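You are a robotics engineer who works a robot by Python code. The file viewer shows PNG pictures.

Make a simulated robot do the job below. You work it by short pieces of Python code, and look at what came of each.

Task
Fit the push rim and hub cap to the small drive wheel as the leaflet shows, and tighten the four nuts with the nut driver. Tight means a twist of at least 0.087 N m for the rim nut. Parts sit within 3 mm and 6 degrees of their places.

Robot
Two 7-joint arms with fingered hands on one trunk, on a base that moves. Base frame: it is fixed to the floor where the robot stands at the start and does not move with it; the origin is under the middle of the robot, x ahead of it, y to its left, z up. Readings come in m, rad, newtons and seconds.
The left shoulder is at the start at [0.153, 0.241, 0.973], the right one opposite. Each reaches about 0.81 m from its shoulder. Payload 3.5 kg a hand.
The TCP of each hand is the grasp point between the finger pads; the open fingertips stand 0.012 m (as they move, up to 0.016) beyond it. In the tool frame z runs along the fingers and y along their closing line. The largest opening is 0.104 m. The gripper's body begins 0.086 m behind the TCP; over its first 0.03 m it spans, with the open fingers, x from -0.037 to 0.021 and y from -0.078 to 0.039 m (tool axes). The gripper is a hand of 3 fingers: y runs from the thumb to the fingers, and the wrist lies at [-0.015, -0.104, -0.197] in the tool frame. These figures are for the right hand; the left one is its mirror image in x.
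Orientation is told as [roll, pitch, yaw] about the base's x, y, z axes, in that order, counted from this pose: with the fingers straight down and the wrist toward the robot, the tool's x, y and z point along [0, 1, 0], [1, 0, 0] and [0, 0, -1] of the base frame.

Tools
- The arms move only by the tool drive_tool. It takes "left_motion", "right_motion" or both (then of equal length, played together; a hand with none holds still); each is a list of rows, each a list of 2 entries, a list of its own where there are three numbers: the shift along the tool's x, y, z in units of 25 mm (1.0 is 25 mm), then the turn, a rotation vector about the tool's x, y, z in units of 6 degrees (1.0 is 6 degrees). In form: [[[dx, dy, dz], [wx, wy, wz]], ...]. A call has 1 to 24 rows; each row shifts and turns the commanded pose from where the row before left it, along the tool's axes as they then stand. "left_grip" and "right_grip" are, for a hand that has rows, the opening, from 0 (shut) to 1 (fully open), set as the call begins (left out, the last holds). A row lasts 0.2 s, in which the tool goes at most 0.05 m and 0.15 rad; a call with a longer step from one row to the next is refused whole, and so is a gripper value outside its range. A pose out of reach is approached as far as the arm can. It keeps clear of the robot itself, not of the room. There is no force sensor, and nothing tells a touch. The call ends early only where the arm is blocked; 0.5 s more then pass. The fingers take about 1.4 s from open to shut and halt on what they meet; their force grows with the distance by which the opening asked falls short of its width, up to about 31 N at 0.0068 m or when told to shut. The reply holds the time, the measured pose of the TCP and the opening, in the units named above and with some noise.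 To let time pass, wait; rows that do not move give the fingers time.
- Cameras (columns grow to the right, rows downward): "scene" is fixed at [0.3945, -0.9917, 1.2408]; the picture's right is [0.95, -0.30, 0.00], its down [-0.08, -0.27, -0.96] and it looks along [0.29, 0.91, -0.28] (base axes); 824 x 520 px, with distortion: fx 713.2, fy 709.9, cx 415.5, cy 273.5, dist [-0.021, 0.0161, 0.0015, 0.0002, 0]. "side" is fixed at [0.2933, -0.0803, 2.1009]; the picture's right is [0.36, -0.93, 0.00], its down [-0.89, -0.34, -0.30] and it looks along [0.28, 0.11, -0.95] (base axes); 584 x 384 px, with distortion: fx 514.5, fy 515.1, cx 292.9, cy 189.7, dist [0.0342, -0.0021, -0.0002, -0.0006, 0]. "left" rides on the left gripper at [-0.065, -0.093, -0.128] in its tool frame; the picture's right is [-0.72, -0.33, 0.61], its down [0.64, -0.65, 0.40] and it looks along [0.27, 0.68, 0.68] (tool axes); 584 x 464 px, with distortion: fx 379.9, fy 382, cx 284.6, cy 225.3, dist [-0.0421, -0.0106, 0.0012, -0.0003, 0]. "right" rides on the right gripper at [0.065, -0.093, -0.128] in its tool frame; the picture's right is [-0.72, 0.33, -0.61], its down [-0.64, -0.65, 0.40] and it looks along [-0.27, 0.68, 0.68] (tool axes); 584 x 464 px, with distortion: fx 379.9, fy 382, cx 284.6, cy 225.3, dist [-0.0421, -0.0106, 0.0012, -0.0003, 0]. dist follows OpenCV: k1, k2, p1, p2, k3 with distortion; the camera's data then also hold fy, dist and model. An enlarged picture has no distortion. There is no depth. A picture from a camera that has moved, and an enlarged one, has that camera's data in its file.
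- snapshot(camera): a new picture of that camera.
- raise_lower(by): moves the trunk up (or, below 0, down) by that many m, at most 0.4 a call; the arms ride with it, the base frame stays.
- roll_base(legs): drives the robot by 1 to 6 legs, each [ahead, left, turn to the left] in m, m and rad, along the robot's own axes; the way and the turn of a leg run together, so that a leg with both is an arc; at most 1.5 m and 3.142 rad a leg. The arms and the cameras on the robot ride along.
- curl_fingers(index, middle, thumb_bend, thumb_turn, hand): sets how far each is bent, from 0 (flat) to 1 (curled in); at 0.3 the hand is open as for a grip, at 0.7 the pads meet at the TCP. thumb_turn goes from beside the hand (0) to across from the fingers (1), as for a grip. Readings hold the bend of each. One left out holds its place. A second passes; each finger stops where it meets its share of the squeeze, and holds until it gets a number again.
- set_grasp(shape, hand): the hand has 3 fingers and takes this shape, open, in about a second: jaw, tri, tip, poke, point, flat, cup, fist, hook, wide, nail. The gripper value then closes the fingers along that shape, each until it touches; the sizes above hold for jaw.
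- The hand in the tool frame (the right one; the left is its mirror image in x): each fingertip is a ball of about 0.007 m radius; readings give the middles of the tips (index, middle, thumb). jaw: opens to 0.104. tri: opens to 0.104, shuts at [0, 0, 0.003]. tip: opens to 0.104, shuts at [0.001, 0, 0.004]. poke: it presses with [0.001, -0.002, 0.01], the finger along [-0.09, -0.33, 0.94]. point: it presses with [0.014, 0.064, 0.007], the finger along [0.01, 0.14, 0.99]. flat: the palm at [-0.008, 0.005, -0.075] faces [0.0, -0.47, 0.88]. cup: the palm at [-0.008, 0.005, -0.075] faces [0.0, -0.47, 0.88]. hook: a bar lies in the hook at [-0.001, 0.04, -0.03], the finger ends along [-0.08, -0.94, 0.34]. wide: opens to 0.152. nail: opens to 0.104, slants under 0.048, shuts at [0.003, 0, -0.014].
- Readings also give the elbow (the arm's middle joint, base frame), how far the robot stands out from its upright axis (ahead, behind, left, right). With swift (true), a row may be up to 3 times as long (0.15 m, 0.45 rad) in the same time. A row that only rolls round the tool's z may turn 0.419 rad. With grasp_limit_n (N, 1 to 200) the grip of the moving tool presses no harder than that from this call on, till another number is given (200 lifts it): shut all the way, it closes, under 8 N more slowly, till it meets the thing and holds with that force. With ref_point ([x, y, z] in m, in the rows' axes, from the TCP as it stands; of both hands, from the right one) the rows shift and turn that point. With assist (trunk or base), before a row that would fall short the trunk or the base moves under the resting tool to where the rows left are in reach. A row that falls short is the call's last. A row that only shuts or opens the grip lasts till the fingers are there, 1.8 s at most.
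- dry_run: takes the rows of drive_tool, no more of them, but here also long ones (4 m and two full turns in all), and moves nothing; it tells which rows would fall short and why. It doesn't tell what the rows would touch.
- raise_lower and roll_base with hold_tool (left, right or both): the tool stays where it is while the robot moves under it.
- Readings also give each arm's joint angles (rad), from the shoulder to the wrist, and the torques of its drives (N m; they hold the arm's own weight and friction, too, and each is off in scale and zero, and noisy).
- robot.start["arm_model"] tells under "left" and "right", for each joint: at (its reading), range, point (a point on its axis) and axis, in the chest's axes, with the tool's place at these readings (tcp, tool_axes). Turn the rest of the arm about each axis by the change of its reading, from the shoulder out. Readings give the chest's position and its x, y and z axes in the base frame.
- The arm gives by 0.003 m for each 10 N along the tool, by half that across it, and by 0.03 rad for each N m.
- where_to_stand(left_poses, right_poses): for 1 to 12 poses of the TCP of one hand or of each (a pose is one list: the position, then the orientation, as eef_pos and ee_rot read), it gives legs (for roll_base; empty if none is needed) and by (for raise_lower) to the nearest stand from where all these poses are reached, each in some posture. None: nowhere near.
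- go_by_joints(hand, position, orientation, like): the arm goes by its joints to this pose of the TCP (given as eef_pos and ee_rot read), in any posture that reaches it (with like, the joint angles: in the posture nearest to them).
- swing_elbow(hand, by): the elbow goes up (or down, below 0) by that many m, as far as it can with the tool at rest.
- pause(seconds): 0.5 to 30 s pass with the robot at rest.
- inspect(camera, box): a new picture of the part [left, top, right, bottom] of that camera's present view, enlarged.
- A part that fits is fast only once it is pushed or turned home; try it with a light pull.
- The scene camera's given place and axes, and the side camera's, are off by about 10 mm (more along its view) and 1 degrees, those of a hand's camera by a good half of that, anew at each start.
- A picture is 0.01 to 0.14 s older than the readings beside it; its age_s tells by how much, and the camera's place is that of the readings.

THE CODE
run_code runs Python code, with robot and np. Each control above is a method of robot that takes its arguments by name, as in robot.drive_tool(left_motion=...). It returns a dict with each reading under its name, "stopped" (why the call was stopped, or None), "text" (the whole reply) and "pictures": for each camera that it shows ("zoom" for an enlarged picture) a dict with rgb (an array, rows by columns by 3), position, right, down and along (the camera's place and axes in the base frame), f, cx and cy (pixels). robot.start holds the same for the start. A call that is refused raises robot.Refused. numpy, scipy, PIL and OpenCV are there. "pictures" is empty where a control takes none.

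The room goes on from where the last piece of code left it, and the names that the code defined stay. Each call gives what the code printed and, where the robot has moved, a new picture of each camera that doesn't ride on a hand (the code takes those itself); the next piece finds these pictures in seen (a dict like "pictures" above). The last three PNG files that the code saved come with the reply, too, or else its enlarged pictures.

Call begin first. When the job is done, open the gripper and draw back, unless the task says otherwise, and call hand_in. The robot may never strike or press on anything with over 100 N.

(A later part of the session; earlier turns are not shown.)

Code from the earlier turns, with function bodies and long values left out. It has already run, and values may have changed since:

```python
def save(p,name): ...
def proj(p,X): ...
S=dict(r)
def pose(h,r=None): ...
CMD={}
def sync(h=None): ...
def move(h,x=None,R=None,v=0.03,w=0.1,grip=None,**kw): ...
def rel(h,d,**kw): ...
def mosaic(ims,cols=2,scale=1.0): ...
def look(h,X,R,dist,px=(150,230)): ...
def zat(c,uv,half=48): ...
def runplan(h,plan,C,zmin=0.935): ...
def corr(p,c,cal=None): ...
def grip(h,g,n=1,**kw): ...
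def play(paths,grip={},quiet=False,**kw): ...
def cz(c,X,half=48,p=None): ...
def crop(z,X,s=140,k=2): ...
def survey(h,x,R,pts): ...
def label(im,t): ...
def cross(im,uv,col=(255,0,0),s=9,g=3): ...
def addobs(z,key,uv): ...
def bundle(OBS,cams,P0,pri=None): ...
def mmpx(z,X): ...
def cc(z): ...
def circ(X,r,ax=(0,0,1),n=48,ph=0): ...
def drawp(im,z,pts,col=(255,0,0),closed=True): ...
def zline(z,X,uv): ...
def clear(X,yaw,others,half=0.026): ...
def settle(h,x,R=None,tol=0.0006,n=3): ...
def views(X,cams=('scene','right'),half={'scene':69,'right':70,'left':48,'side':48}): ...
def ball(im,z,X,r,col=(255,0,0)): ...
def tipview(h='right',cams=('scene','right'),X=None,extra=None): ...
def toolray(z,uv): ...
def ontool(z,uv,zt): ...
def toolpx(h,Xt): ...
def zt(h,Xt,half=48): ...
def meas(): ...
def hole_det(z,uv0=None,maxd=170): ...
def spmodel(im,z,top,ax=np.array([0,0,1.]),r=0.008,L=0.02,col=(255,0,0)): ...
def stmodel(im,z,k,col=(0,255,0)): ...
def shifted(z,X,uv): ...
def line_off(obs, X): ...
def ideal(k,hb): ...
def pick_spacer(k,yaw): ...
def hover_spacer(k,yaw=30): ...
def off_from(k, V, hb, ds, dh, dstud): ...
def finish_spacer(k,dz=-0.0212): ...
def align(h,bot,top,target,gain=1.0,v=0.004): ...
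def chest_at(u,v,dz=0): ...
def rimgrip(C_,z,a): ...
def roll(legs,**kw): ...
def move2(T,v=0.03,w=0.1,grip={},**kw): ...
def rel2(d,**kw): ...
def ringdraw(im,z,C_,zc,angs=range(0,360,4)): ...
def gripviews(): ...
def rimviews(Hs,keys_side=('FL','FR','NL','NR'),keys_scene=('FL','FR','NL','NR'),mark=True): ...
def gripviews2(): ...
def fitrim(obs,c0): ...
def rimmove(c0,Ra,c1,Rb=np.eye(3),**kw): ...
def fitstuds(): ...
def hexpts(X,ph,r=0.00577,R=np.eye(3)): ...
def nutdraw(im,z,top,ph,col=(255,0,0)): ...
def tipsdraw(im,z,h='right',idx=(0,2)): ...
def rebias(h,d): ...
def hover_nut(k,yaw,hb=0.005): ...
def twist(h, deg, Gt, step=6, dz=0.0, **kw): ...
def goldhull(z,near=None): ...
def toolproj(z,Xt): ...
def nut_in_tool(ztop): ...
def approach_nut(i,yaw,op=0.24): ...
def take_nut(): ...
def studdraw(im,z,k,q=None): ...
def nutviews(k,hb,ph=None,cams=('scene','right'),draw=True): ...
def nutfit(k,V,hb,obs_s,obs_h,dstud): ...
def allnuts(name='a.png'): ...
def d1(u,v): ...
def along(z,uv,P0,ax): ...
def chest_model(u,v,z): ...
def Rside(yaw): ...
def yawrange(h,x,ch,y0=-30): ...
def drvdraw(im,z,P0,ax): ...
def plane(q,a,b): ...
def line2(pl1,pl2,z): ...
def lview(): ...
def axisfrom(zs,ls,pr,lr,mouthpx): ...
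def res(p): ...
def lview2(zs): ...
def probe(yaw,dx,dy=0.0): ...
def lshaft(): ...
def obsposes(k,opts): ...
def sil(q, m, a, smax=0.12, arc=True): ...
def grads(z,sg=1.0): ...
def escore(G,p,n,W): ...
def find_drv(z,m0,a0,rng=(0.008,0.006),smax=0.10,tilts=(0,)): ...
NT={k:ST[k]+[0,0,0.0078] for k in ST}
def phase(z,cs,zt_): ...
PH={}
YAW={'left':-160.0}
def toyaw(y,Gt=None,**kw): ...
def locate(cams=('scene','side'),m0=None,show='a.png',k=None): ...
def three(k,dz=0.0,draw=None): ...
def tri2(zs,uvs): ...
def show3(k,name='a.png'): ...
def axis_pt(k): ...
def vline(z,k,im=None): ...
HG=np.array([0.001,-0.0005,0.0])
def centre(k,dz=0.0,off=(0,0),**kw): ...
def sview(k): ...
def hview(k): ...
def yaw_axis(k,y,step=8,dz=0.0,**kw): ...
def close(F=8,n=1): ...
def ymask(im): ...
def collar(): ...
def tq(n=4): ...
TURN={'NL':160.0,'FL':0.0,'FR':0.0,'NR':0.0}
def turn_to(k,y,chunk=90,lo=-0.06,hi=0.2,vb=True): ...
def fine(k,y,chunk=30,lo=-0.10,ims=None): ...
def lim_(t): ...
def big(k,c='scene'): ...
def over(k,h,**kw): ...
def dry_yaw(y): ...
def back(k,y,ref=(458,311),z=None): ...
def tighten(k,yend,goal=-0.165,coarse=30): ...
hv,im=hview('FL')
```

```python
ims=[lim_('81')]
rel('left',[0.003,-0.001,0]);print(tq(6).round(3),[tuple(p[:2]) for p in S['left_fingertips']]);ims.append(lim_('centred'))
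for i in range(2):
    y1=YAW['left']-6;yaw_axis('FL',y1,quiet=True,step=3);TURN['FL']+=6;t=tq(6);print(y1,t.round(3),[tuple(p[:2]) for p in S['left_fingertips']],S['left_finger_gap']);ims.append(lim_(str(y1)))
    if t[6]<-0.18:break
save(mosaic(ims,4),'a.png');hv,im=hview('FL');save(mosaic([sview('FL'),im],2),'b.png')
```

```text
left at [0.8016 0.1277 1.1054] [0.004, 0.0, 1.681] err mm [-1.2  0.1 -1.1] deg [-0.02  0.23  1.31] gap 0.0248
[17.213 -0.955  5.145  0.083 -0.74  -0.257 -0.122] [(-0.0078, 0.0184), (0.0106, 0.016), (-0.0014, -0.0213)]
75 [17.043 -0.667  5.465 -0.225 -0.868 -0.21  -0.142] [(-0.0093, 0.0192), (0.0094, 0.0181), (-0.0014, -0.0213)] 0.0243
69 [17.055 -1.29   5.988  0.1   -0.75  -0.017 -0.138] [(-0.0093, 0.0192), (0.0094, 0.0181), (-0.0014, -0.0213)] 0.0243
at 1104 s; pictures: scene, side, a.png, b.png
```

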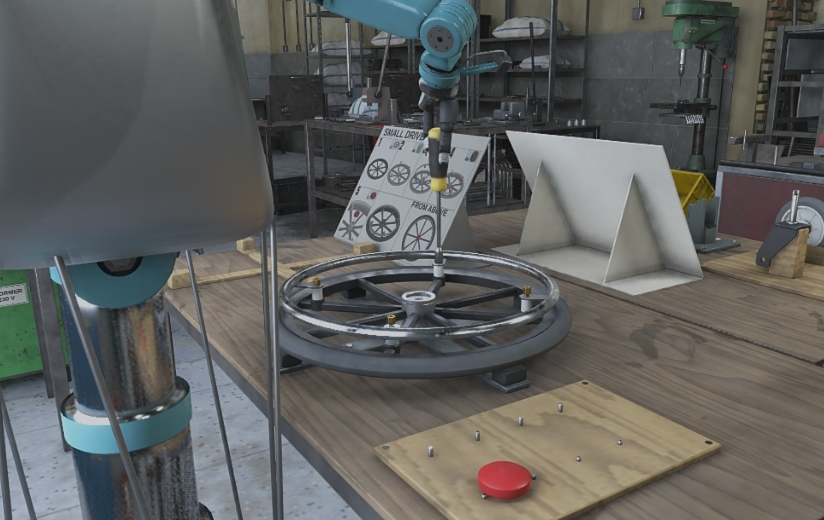

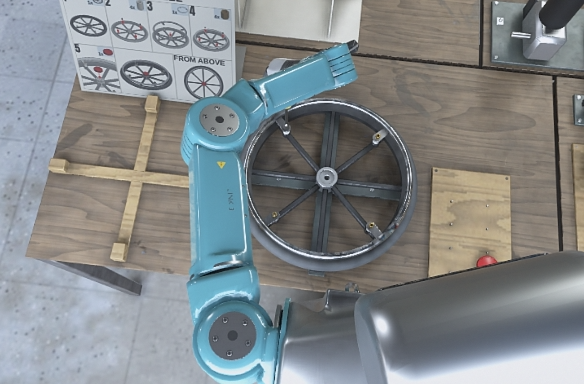

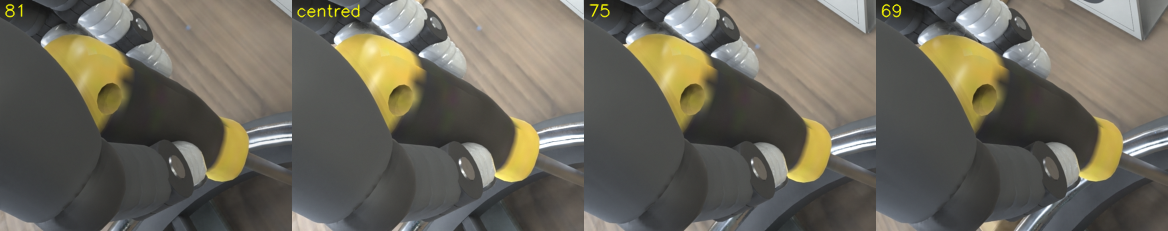

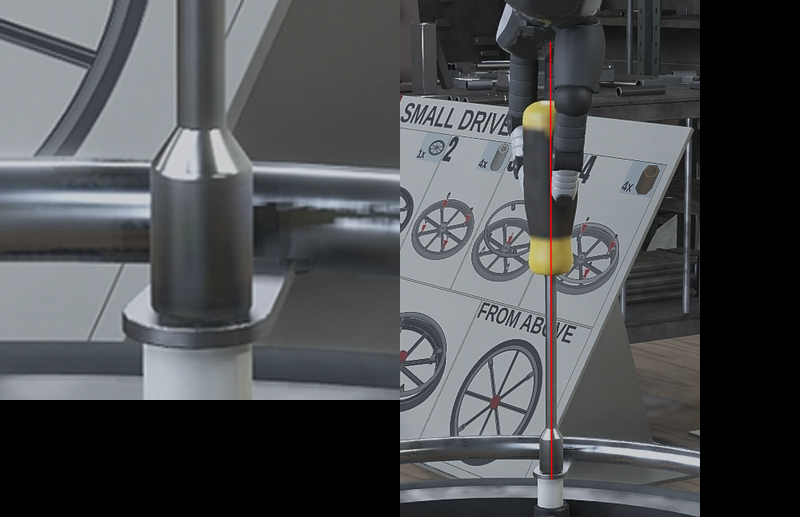

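```python
y1=YAW['left']-10;yaw_axis('FL',y1,quiet=True,step=3);TURN['FL']+=10;t=tq(6);print(y1,t.round(3))
i0=lim_('end')
grip('left',0.36,n=2);grip('left',0.55,n=2);print('free',tq(6).round(3))
# regrip on the flats: unwind the fingers' lag
yaw_axis('FL',YAW['left']+15,quiet=True);move('left',np.r_[CMD['left'][0][:2],1.1045],quiet=True)
c,z=collar();print(c)
i1=lim_('open')
print(close(9));grip('left',0.0,n=2,grasp_limit_n=14);print(S['left_finger_gap'],S['left_fingertips'],YAW)
ZSEAT=pose('left')[0][2];print('z seated',ZSEAT)
i2=lim_('grip');hv,im=hview('FL')
save(mosaic([i0,i1,i2],3),'a.png');save(im,'b.png')
```

```text
59 [16.545 -0.338  6.    -0.15  -0.998 -0.085 -0.217]
free [14.858 -0.388  5.51  -0.297 -0.507 -0.207  0.052]
[450.5905 308.1657]
0.0246
0.0239 [[-0.0088, 0.0179, 0.0045], [0.0095, 0.0193, 0.0043], [0.0005, -0.0202, 0.0031]] {'left': 74}
z seated 1.1034
at 1116 s; pictures: scene, side, a.png, b.png
```

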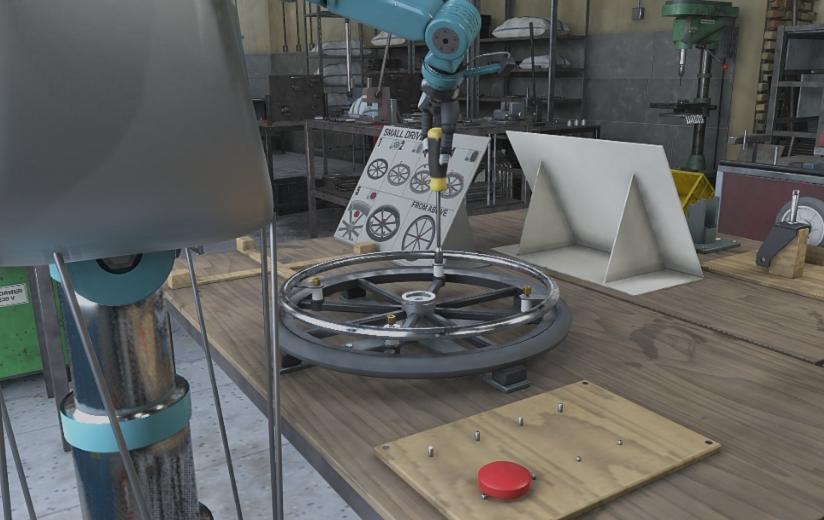

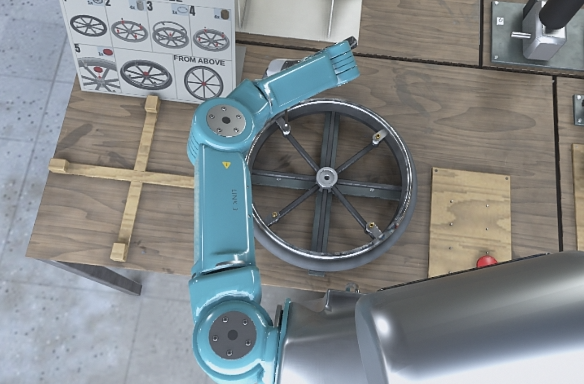

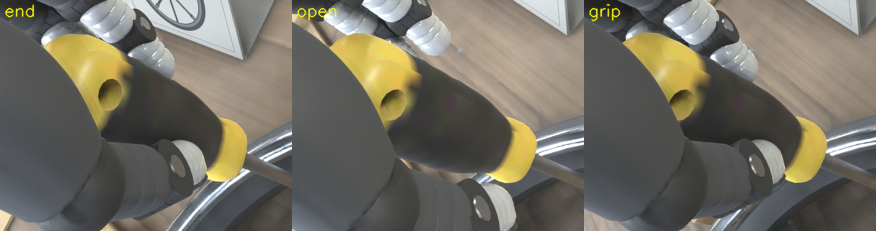

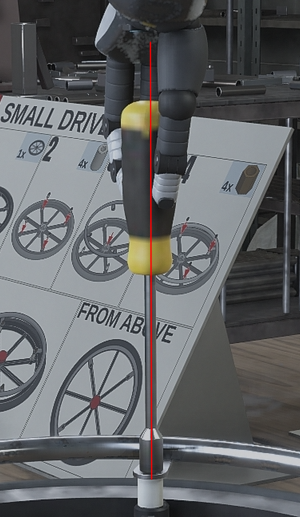

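```python
rel('left',[0,0,0.006],v=0.002);print(tq(2).round(2));s1=sview('FL')
rel('left',[0,0,0.014],v=0.003);print(tq(2).round(2));s2=sview('FL')
rel('left',[0,0,0.03],v=0.006,quiet=True)
NT['FL']=np.r_[NT['FL'][:2],0.9315]
ZN=[big('FL'),big('FR'),big('NR')]
save(mosaic(ZN,3),'a.png');save(mosaic([s1,s2,lim_('lifted')],3),'b.png')
```

```text
left at [0.8042 0.1263 1.1071] [0.001, 0.0, 1.551] err mm [ 1.3 -1.2 -3.4] deg [0.   0.06 0.87] gap 0.0232
[18.16 -0.16  5.94 -0.62 -0.84 -0.49  0.08]
left at [0.8021 0.1262 1.1232] [0.001, 0.0, 1.551] err mm [-0.8 -1.3 -1.3] deg [0.   0.06 0.87] gap 0.0231
[16.44 -0.13  5.24 -0.44 -0.57 -0.36  0.04]
at 1121 s; pictures: scene, side, a.png, b.png
```

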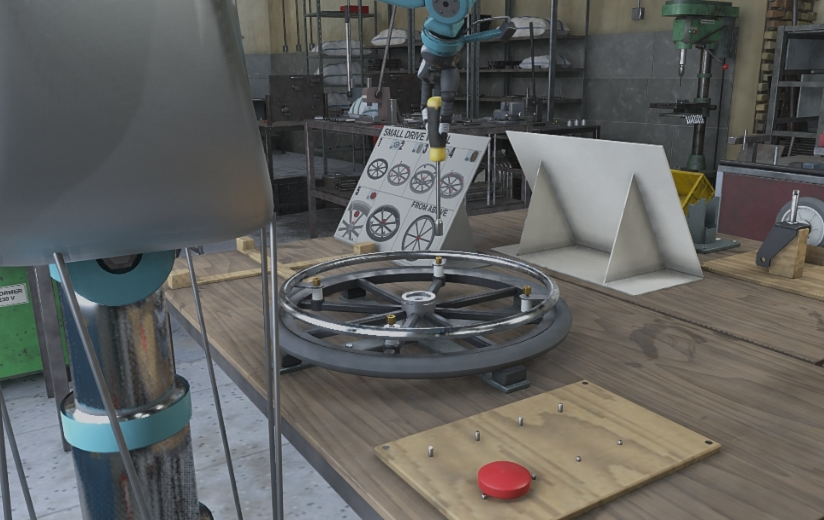

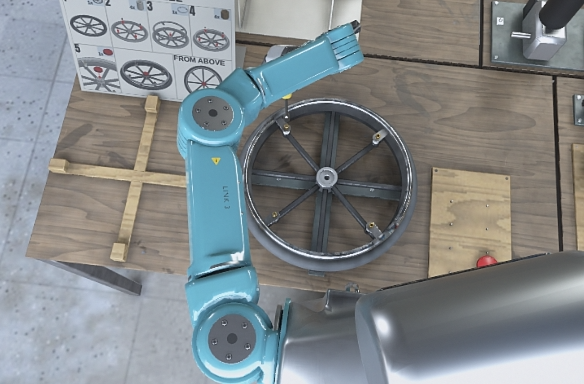

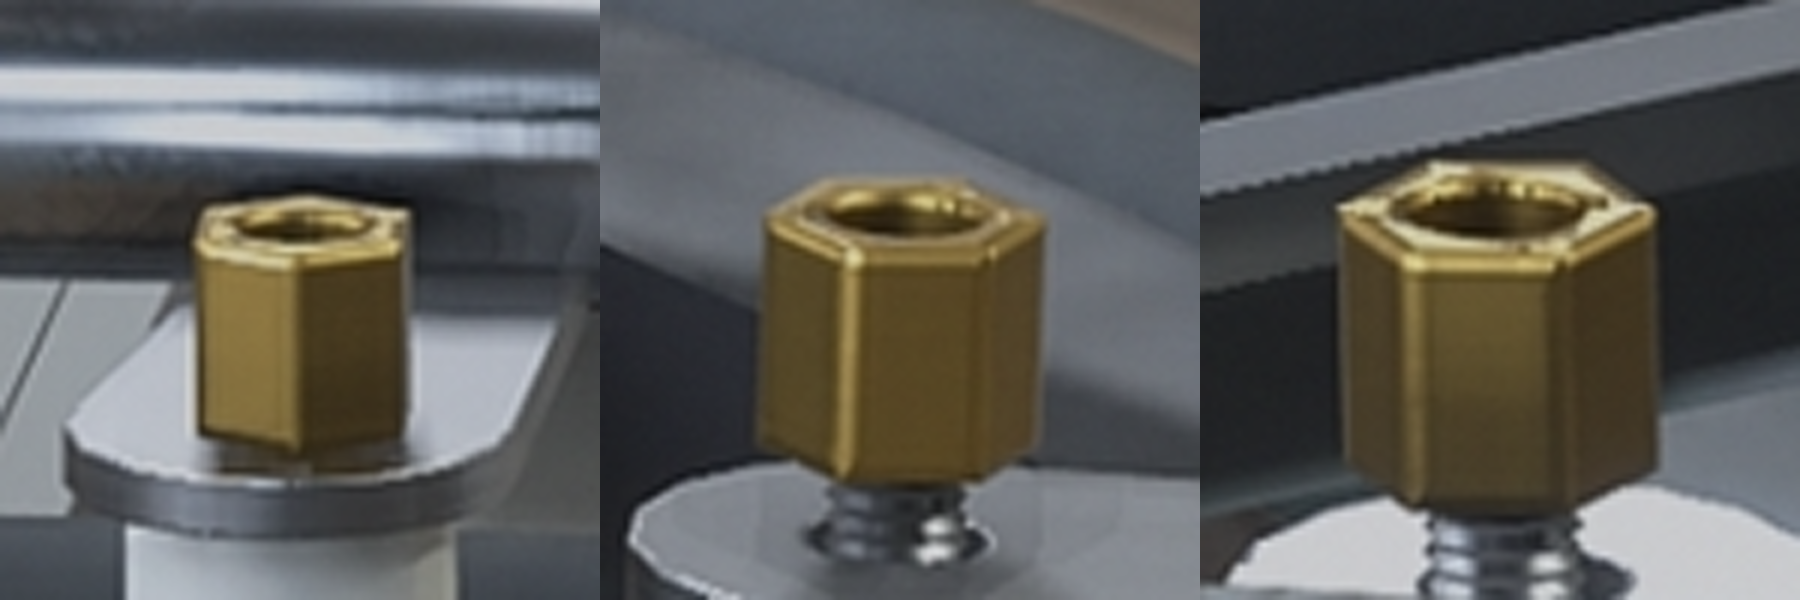

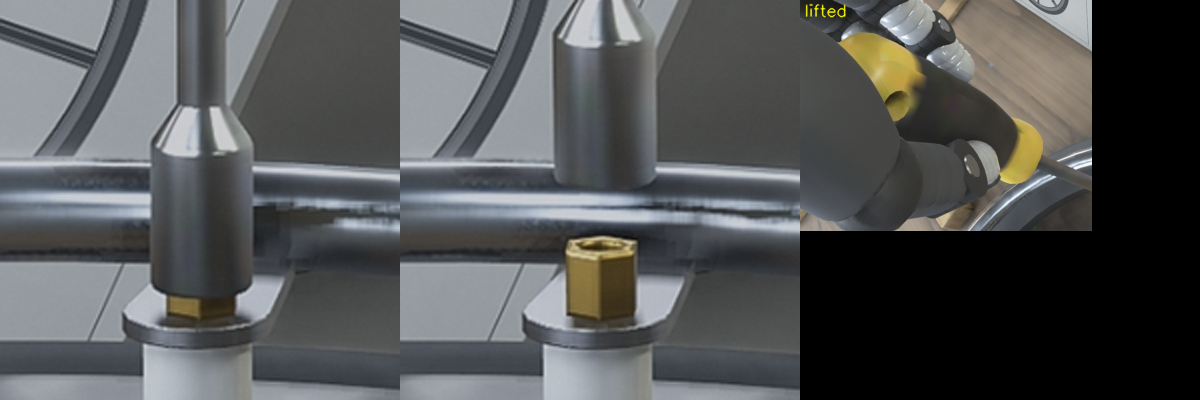

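```python
MT=np.array([0.001,-0.0005,ZSEAT-0.9215]);print(MT)
PH['FL']=53.6;PH['FR']=27.5;PH['NR']=25.0
rel('left',[0,0,0.005],quiet=True)
toyaw(-66.5,quiet=True)
roll([[0.0,-0.14,0]])
sync();over('FR',0.04,v=0.02)
over('FR',0.005,v=0.006)
print(S['left_joint angles'])
a,b,c=show3('FR')
```

```text
[ 0.001  -0.0005  0.1819]
base [ 0.2465 -0.4546] -0.13 None chest axes: [[0.9716, 0.2362, -0.0134], [-0.2362, 0.9717, 0.0013], [0.0133, 0.0019, 0.9999]]
left [ 4.3 -2.9  0.3]
right [-1.  -0.3 -0.4]
left at [ 0.8539 -0.0944  1.1581] [-0.003, -0.002, -0.918] err mm [-0.4  1.6 -0.4] deg [-0.2   0.07 -0.1 ] gap 0.023
left at [ 0.8519 -0.0947  1.123 ] [-0.002, -0.002, -0.918] err mm [-2.4  1.3 -0.5] deg [-0.16  0.02 -0.1 ] gap 0.023
[1.388, 0.583, -1.669, 1.145, 1.981, -0.812, -0.82]
at 1132 s; pictures: scene, side, a.png
```

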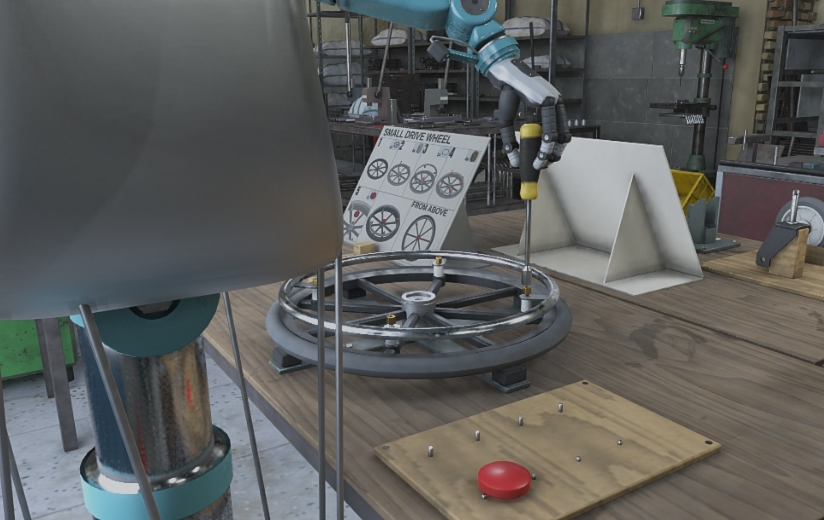

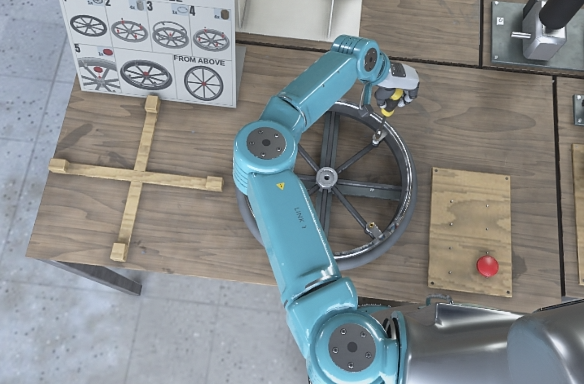

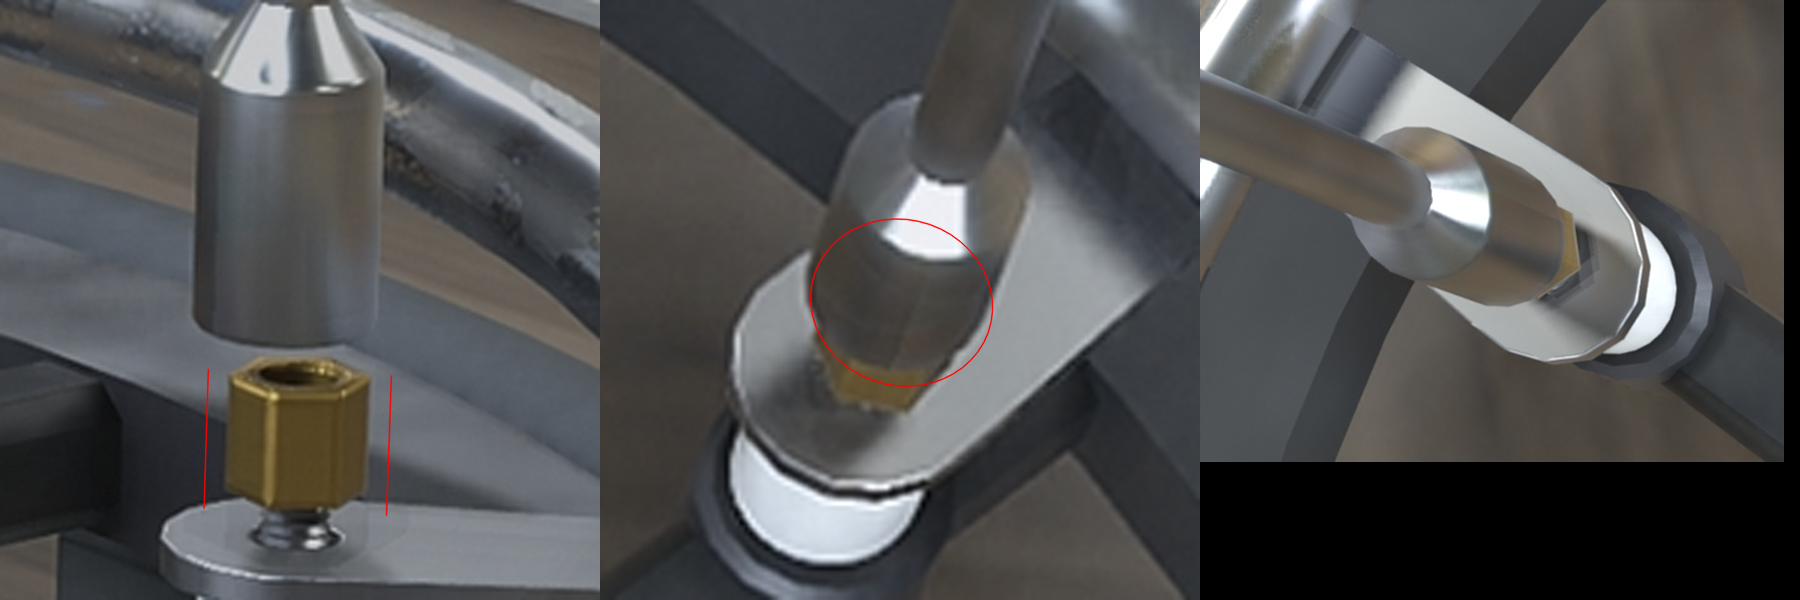

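```python
m=tri2([a,b],[(285,322),(298,289)]);d=m-NT['FR'];print(d*1e3,proj(cc(a),m),proj(cc(b),m))
rel('left',[-d[0],-d[1],-0.002])
a,b,c=show3('FR')
```

```text
[-1.0569  0.6657  4.1929] [285.5239 321.772 ] [297.6467 289.4602]
left at [ 0.8519 -0.0972  1.1207] [-0.003, -0.002, -0.918] err mm [-3.4 -0.5 -0.8] deg [-0.2   0.07 -0.1 ] gap 0.023
at 1132 s; pictures: scene, side, a.png
```

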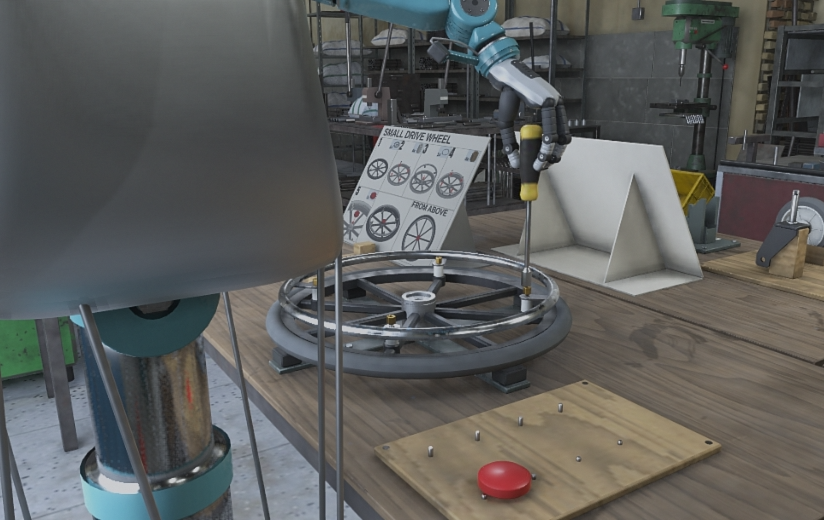

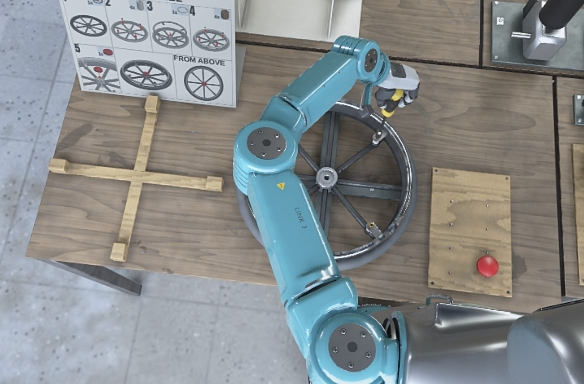

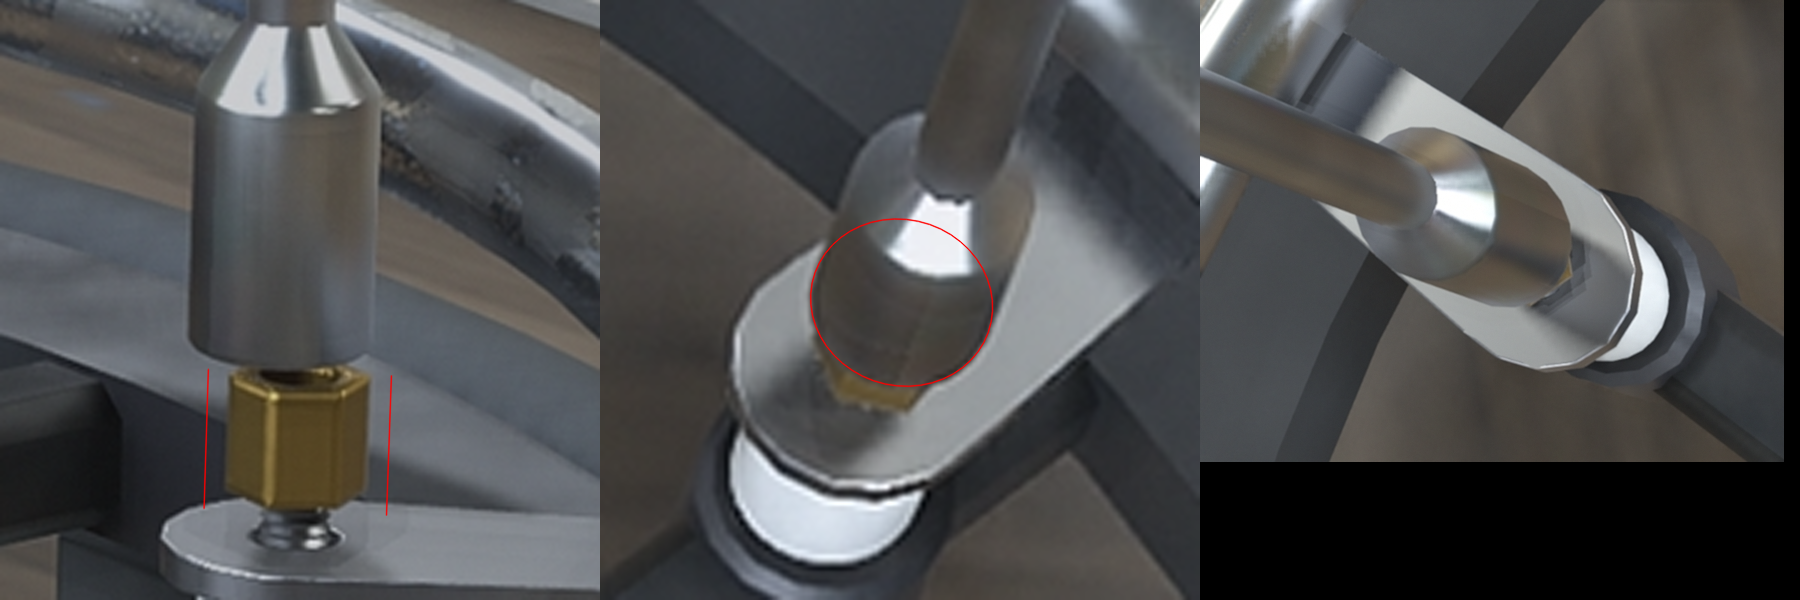

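```python
m=tri2([a,b],[(281,344),(302,305)]);d=m-NT['FR'];print(d*1e3,proj(cc(a),m),proj(cc(b),m))
rel('left',[-d[0],-d[1],-0.0005])
a,b,c=show3('FR')
```

```text
[-1.6353 -0.067   2.624 ] [282.6108 343.2999] [300.9161 306.4135]
left at [ 0.8538 -0.0956  1.1191] [-0.003, -0.002, -0.918] err mm [-3.1  1.  -1.9] deg [-0.2   0.07 -0.1 ] gap 0.023
at 1133 s; pictures: scene, side, a.png
```

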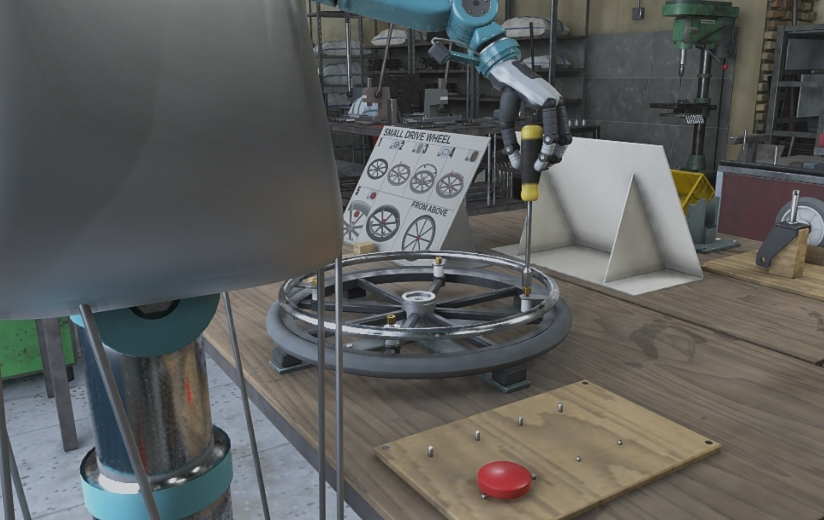

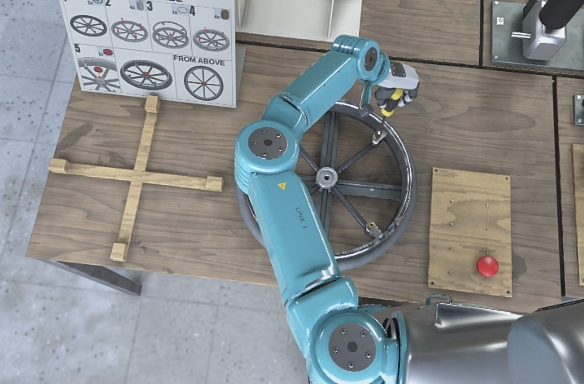

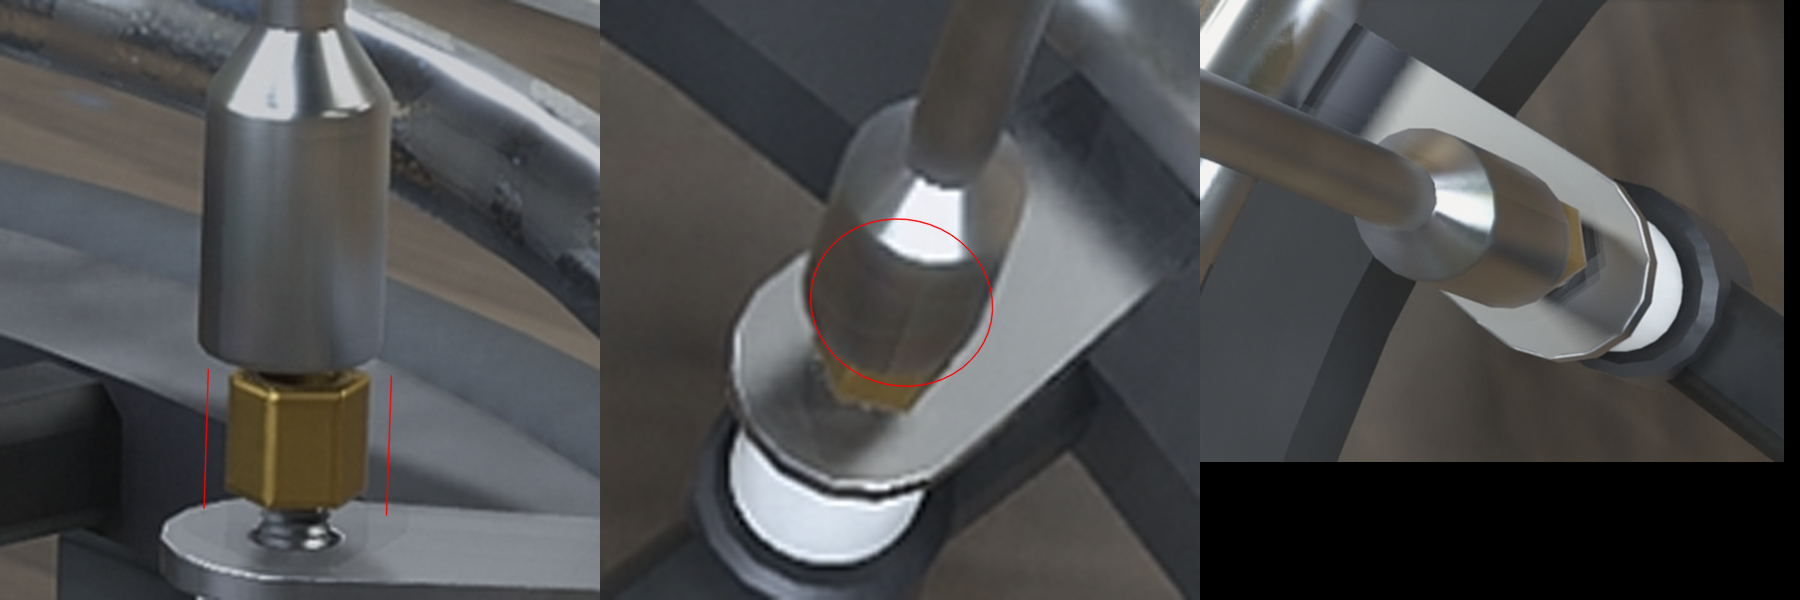

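```python
m=tri2([a,b],[(290.5,349),(293,292)]);d=m-NT['FR'];print(d*1e3,proj(cc(a),m),proj(cc(b),m))
rel('left',[-d[0],-d[1],-0.001])
a,b,c=show3('FR','b.png')
rel('left',[0,0,-0.0035],v=0.0012)
a,b,c=show3('FR');print(S['left_joint torques'])
```

```text
[-0.3092  0.9366  1.7416] [291.3382 348.6357] [292.4355 292.7357]
left at [ 0.855  -0.0973  1.1188] [-0.003, -0.002, -0.918] err mm [-2.3  0.3 -1.2] deg [-0.2   0.07 -0.1 ] gap 0.023
left at [ 0.8546 -0.0968  1.116 ] [-0.005, -0.001, -0.916] err mm [-2.7  0.8 -0.5] deg [-0.22  0.19  0.02] gap 0.023
[15.16, -0.28, 6.78, 0.31, 0.49, 0.51, -0.04]
at 1134 s; pictures: scene, side, b.png, a.png
```

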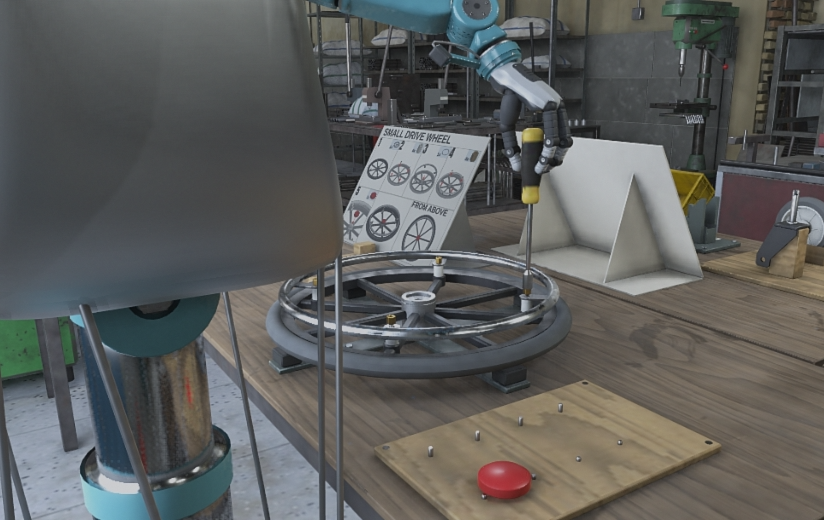

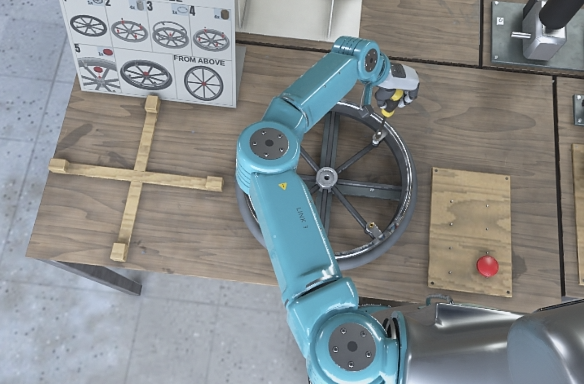

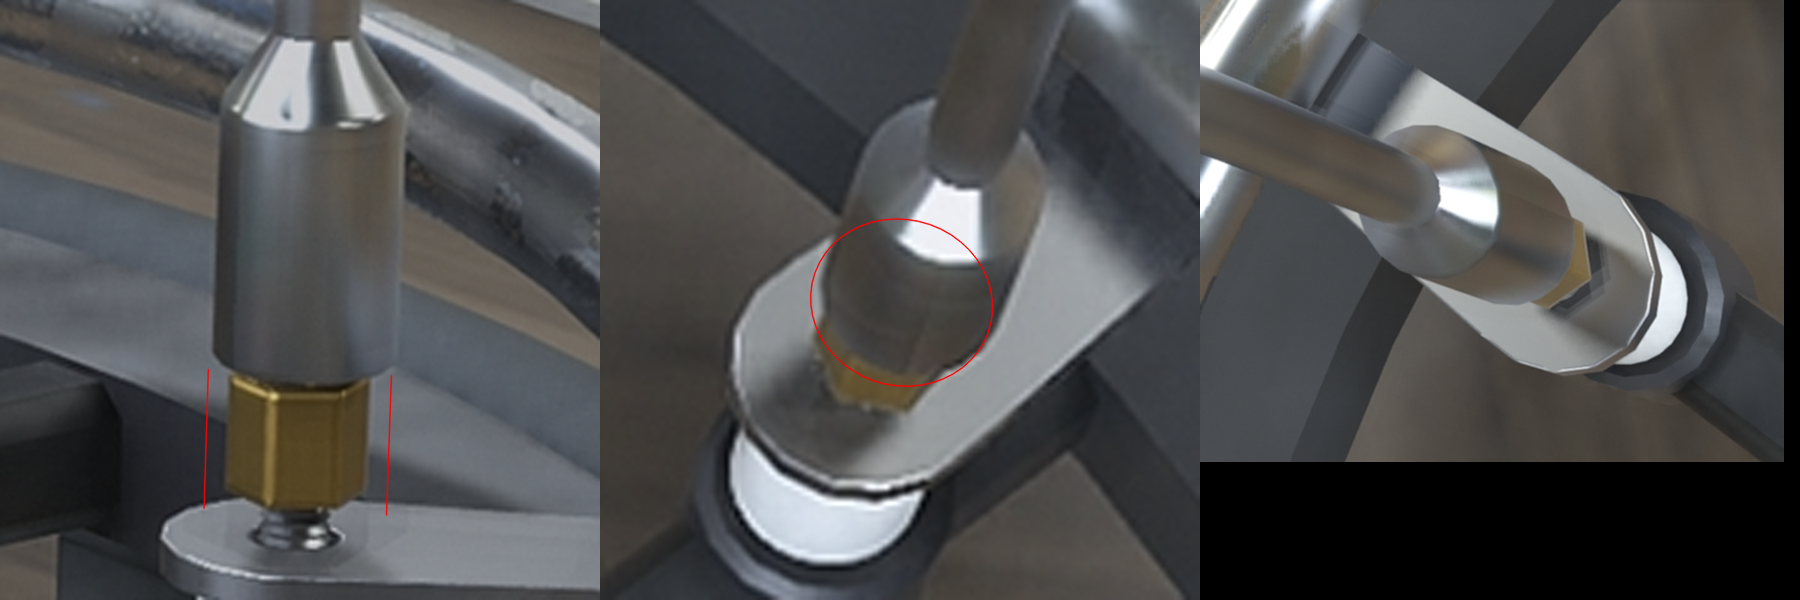

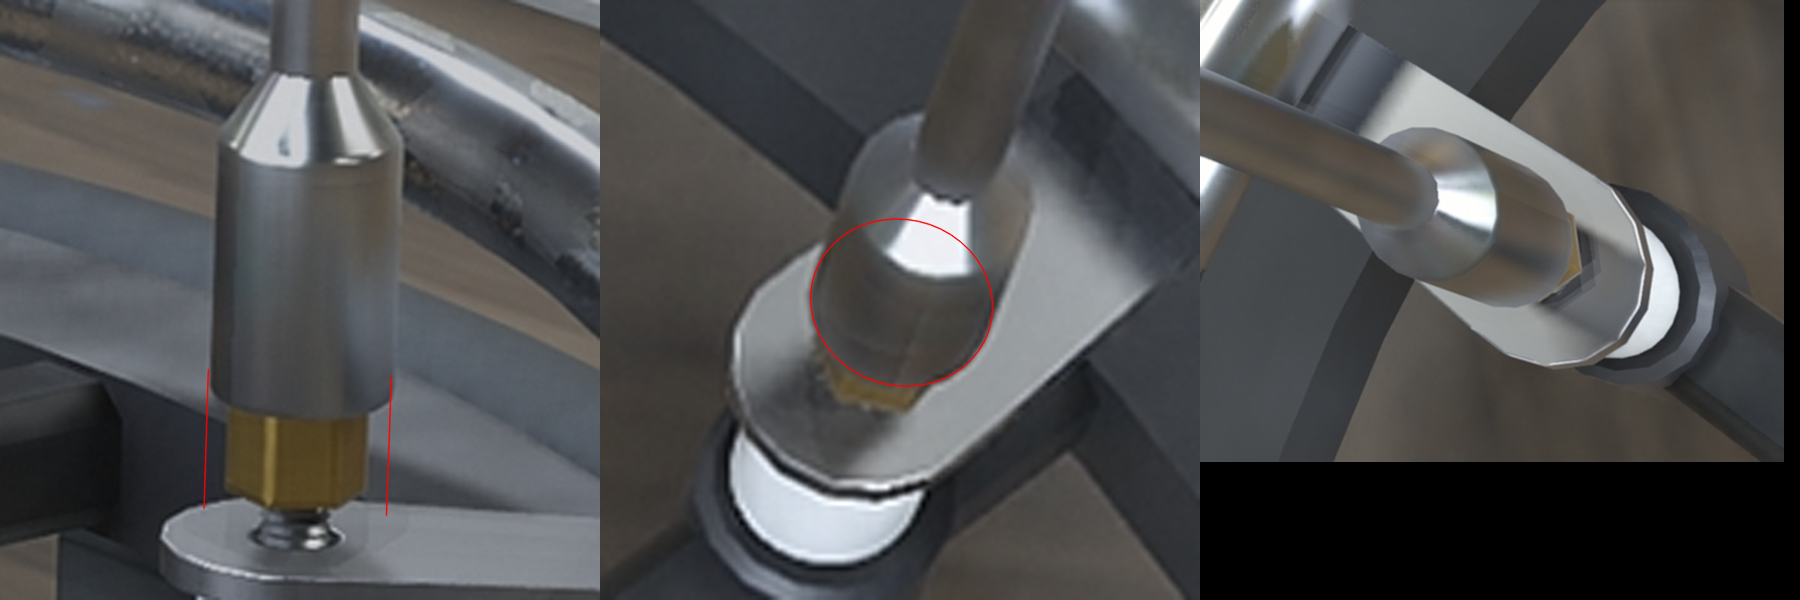

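```python
rel('left',[0,0,-0.004],v=0.0015);t=tq(3);print(t.round(2));s0=sview('FR')
save(s0,'a.png')
```

```text
left at [ 0.855  -0.0967  1.1133] [-0.005, -0.001, -0.916] err mm [-2.3  0.9  0.8] deg [-0.22  0.19  0.02] gap 0.023
[15.4   0.05  6.31  0.71  0.46  0.47  0.07]
at 1136 s; pictures: scene, side, a.png
```

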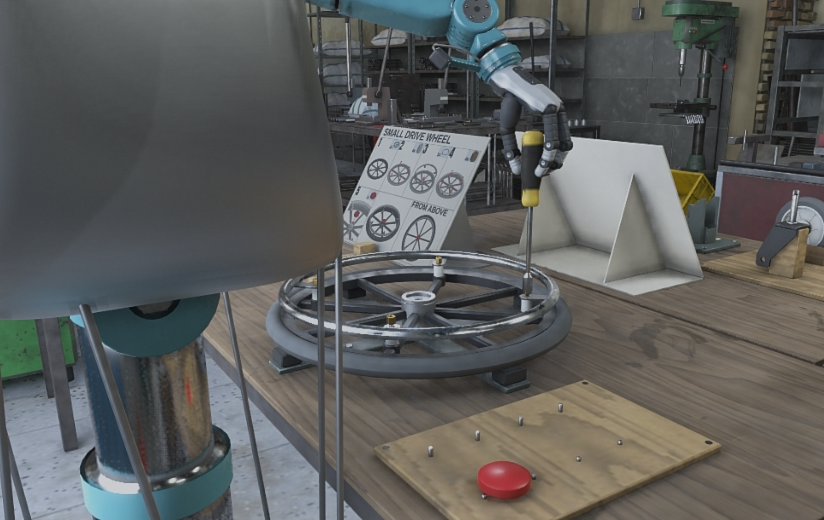

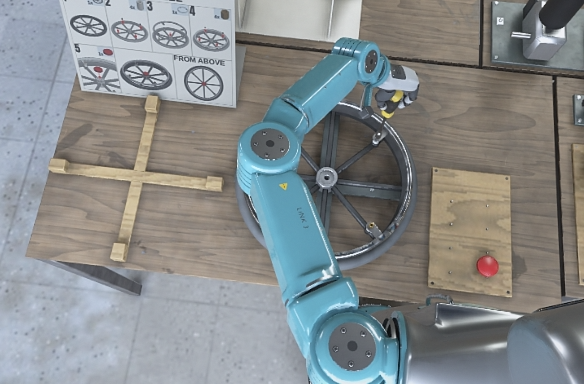

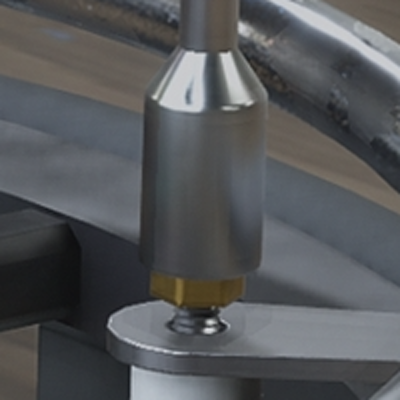

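```python
centre('FR',-0.006,off=(0.002,-0.0005))
print(dry_yaw(-100));print(dry_yaw(105))
hv,im=hview('FR')
save(mosaic([sview('FR'),im,lview()[1]],3),'a.png');print(tq(3).round(2))
```

```text
left at [ 0.8549 -0.0962  1.1073] [-0.005, -0.001, -0.917] err mm [-1.4  0.3  0.8] deg [-0.22  0.19 -0.04] gap 0.023
every row is in reach
left fingertips at the last pose, as now bent (base frame): [[0.847, -0.113, 1.102], [0.864, -0.113, 1.102], [0.852, -0.075, 1.103]]
left hand would fall short: row 22 (row 22: the arm is stretched; short by 0.001 m and 0.122 rad; the last pose is in reach with the trunk moved by -0.05 m; with assist the robot looks for a place from which the rows are in reach)
left fingertips at the last pose, as now bent (base frame): [[0.853, -0.075, 1.102], [0.838, -0.082, 1.102], [0.864, -0.111, 1.103]]
[15.42  0.59  6.33  0.6   0.42  0.45  0.06]
at 1137 s; pictures: scene, side, a.png
```

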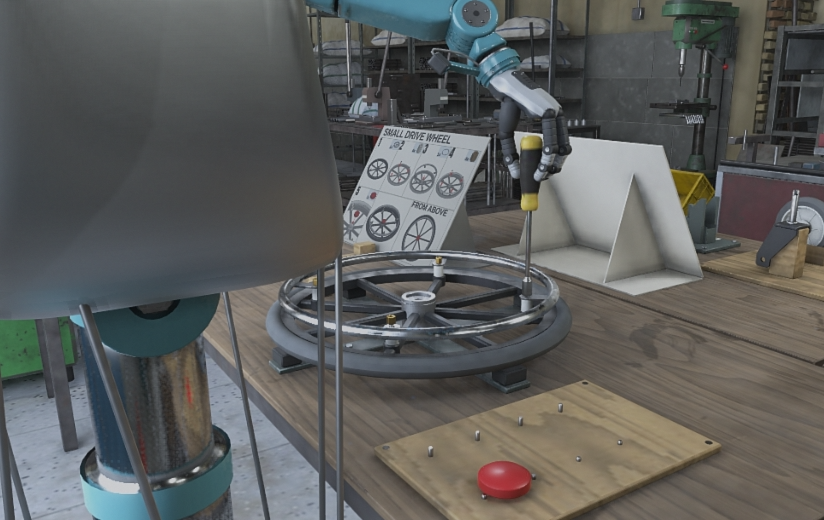

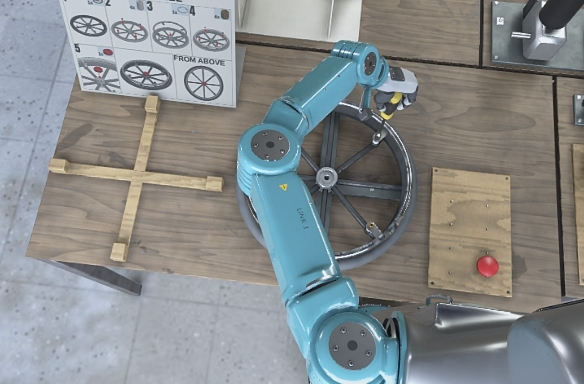

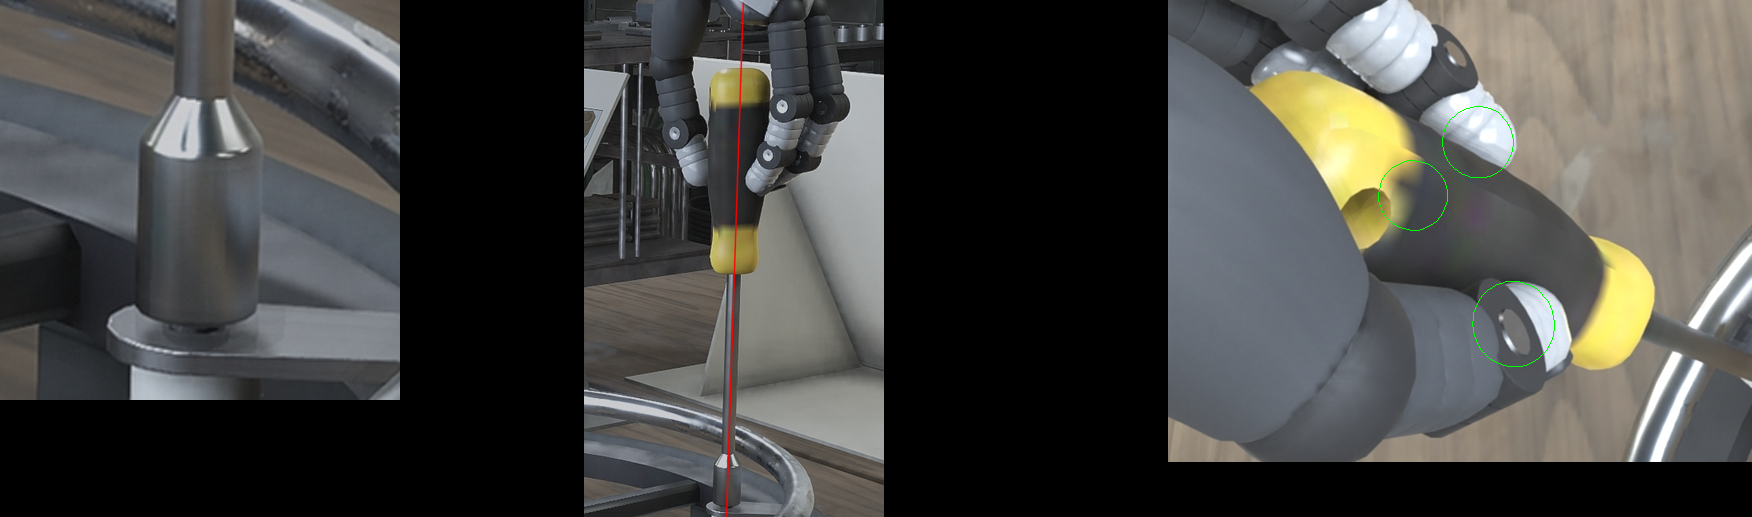

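```python
def recentre(k):
    P=[pose('left')[0]]
    for i in range(2): P.append(np.array(robot.drive_tool(left_motion=[[[0,0,0],[0,0,0]]])['left_eef_pos']))
    e=(np.mean(P,0)+CMD['left'][1]@HG-NT[k])[:2]
    if np.linalg.norm(e)>0.0014: rel('left',np.r_[-0.7*e,0],quiet=True)
    return (e*1e3).round(1)
def strokes(k,y0,y1,n,z=None):
    for i in range(n):
        if not back(k,y0,z=z): return False
        print('  off',recentre(k),'gap',close(8))
        if not turn_to(k,y1,lo=-0.08): return False
    return True
ok=turn_to('FR',-95) and strokes('FR',85,-95,4,z=1.1055)
print(ok,S['left_joint angles'],S['chest position'])
hv,im=hview('FR')
save(mosaic([sview('FR'),im,lview()[1]],3),'a.png')
```

```text
turned 28.5 [(-95, 0.07, 0.0229)]
back to 85 collar [460. 301.] err [-1.5 -1.2  1.5] t 1146.5
  off [ 0.7 -1.7] gap 0.0248
  turned 208.5 [(-5, 0.02, 0.0234), (-95, 0.06, 0.0252)]
back to 85 collar [466. 308.] err [-2.   0.3 -0.7] t 1164.1
  off [-0.2  0.8] gap 0.0265
  turned 388.5 [(-5, 0.04, 0.0249), (-95, 0.06, 0.0226)]
back to 85 collar [467. 308.] err [-3.3 -0.3  0.6] t 1181.1
  off [-1.7  0.5] gap 0.0273
  turned 568.5 [(-5, 0.06, 0.0232), (-95, 0.05, 0.0232)]
back to 85 collar [464. 310.] err [-1.6  0.5  2.3] t 1198.5
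  off [1.1 0.9] gap 0.0261
  turned 748.5 [(-5, 0.11, 0.0251), (-95, 0.07, 0.0243)]
True [1.342, 0.318, -1.606, 0.592, 2.203, -1.241, -1.559] [0.3558, -0.3794, 1.4454]
at 1208 s; pictures: scene, side, a.png
```

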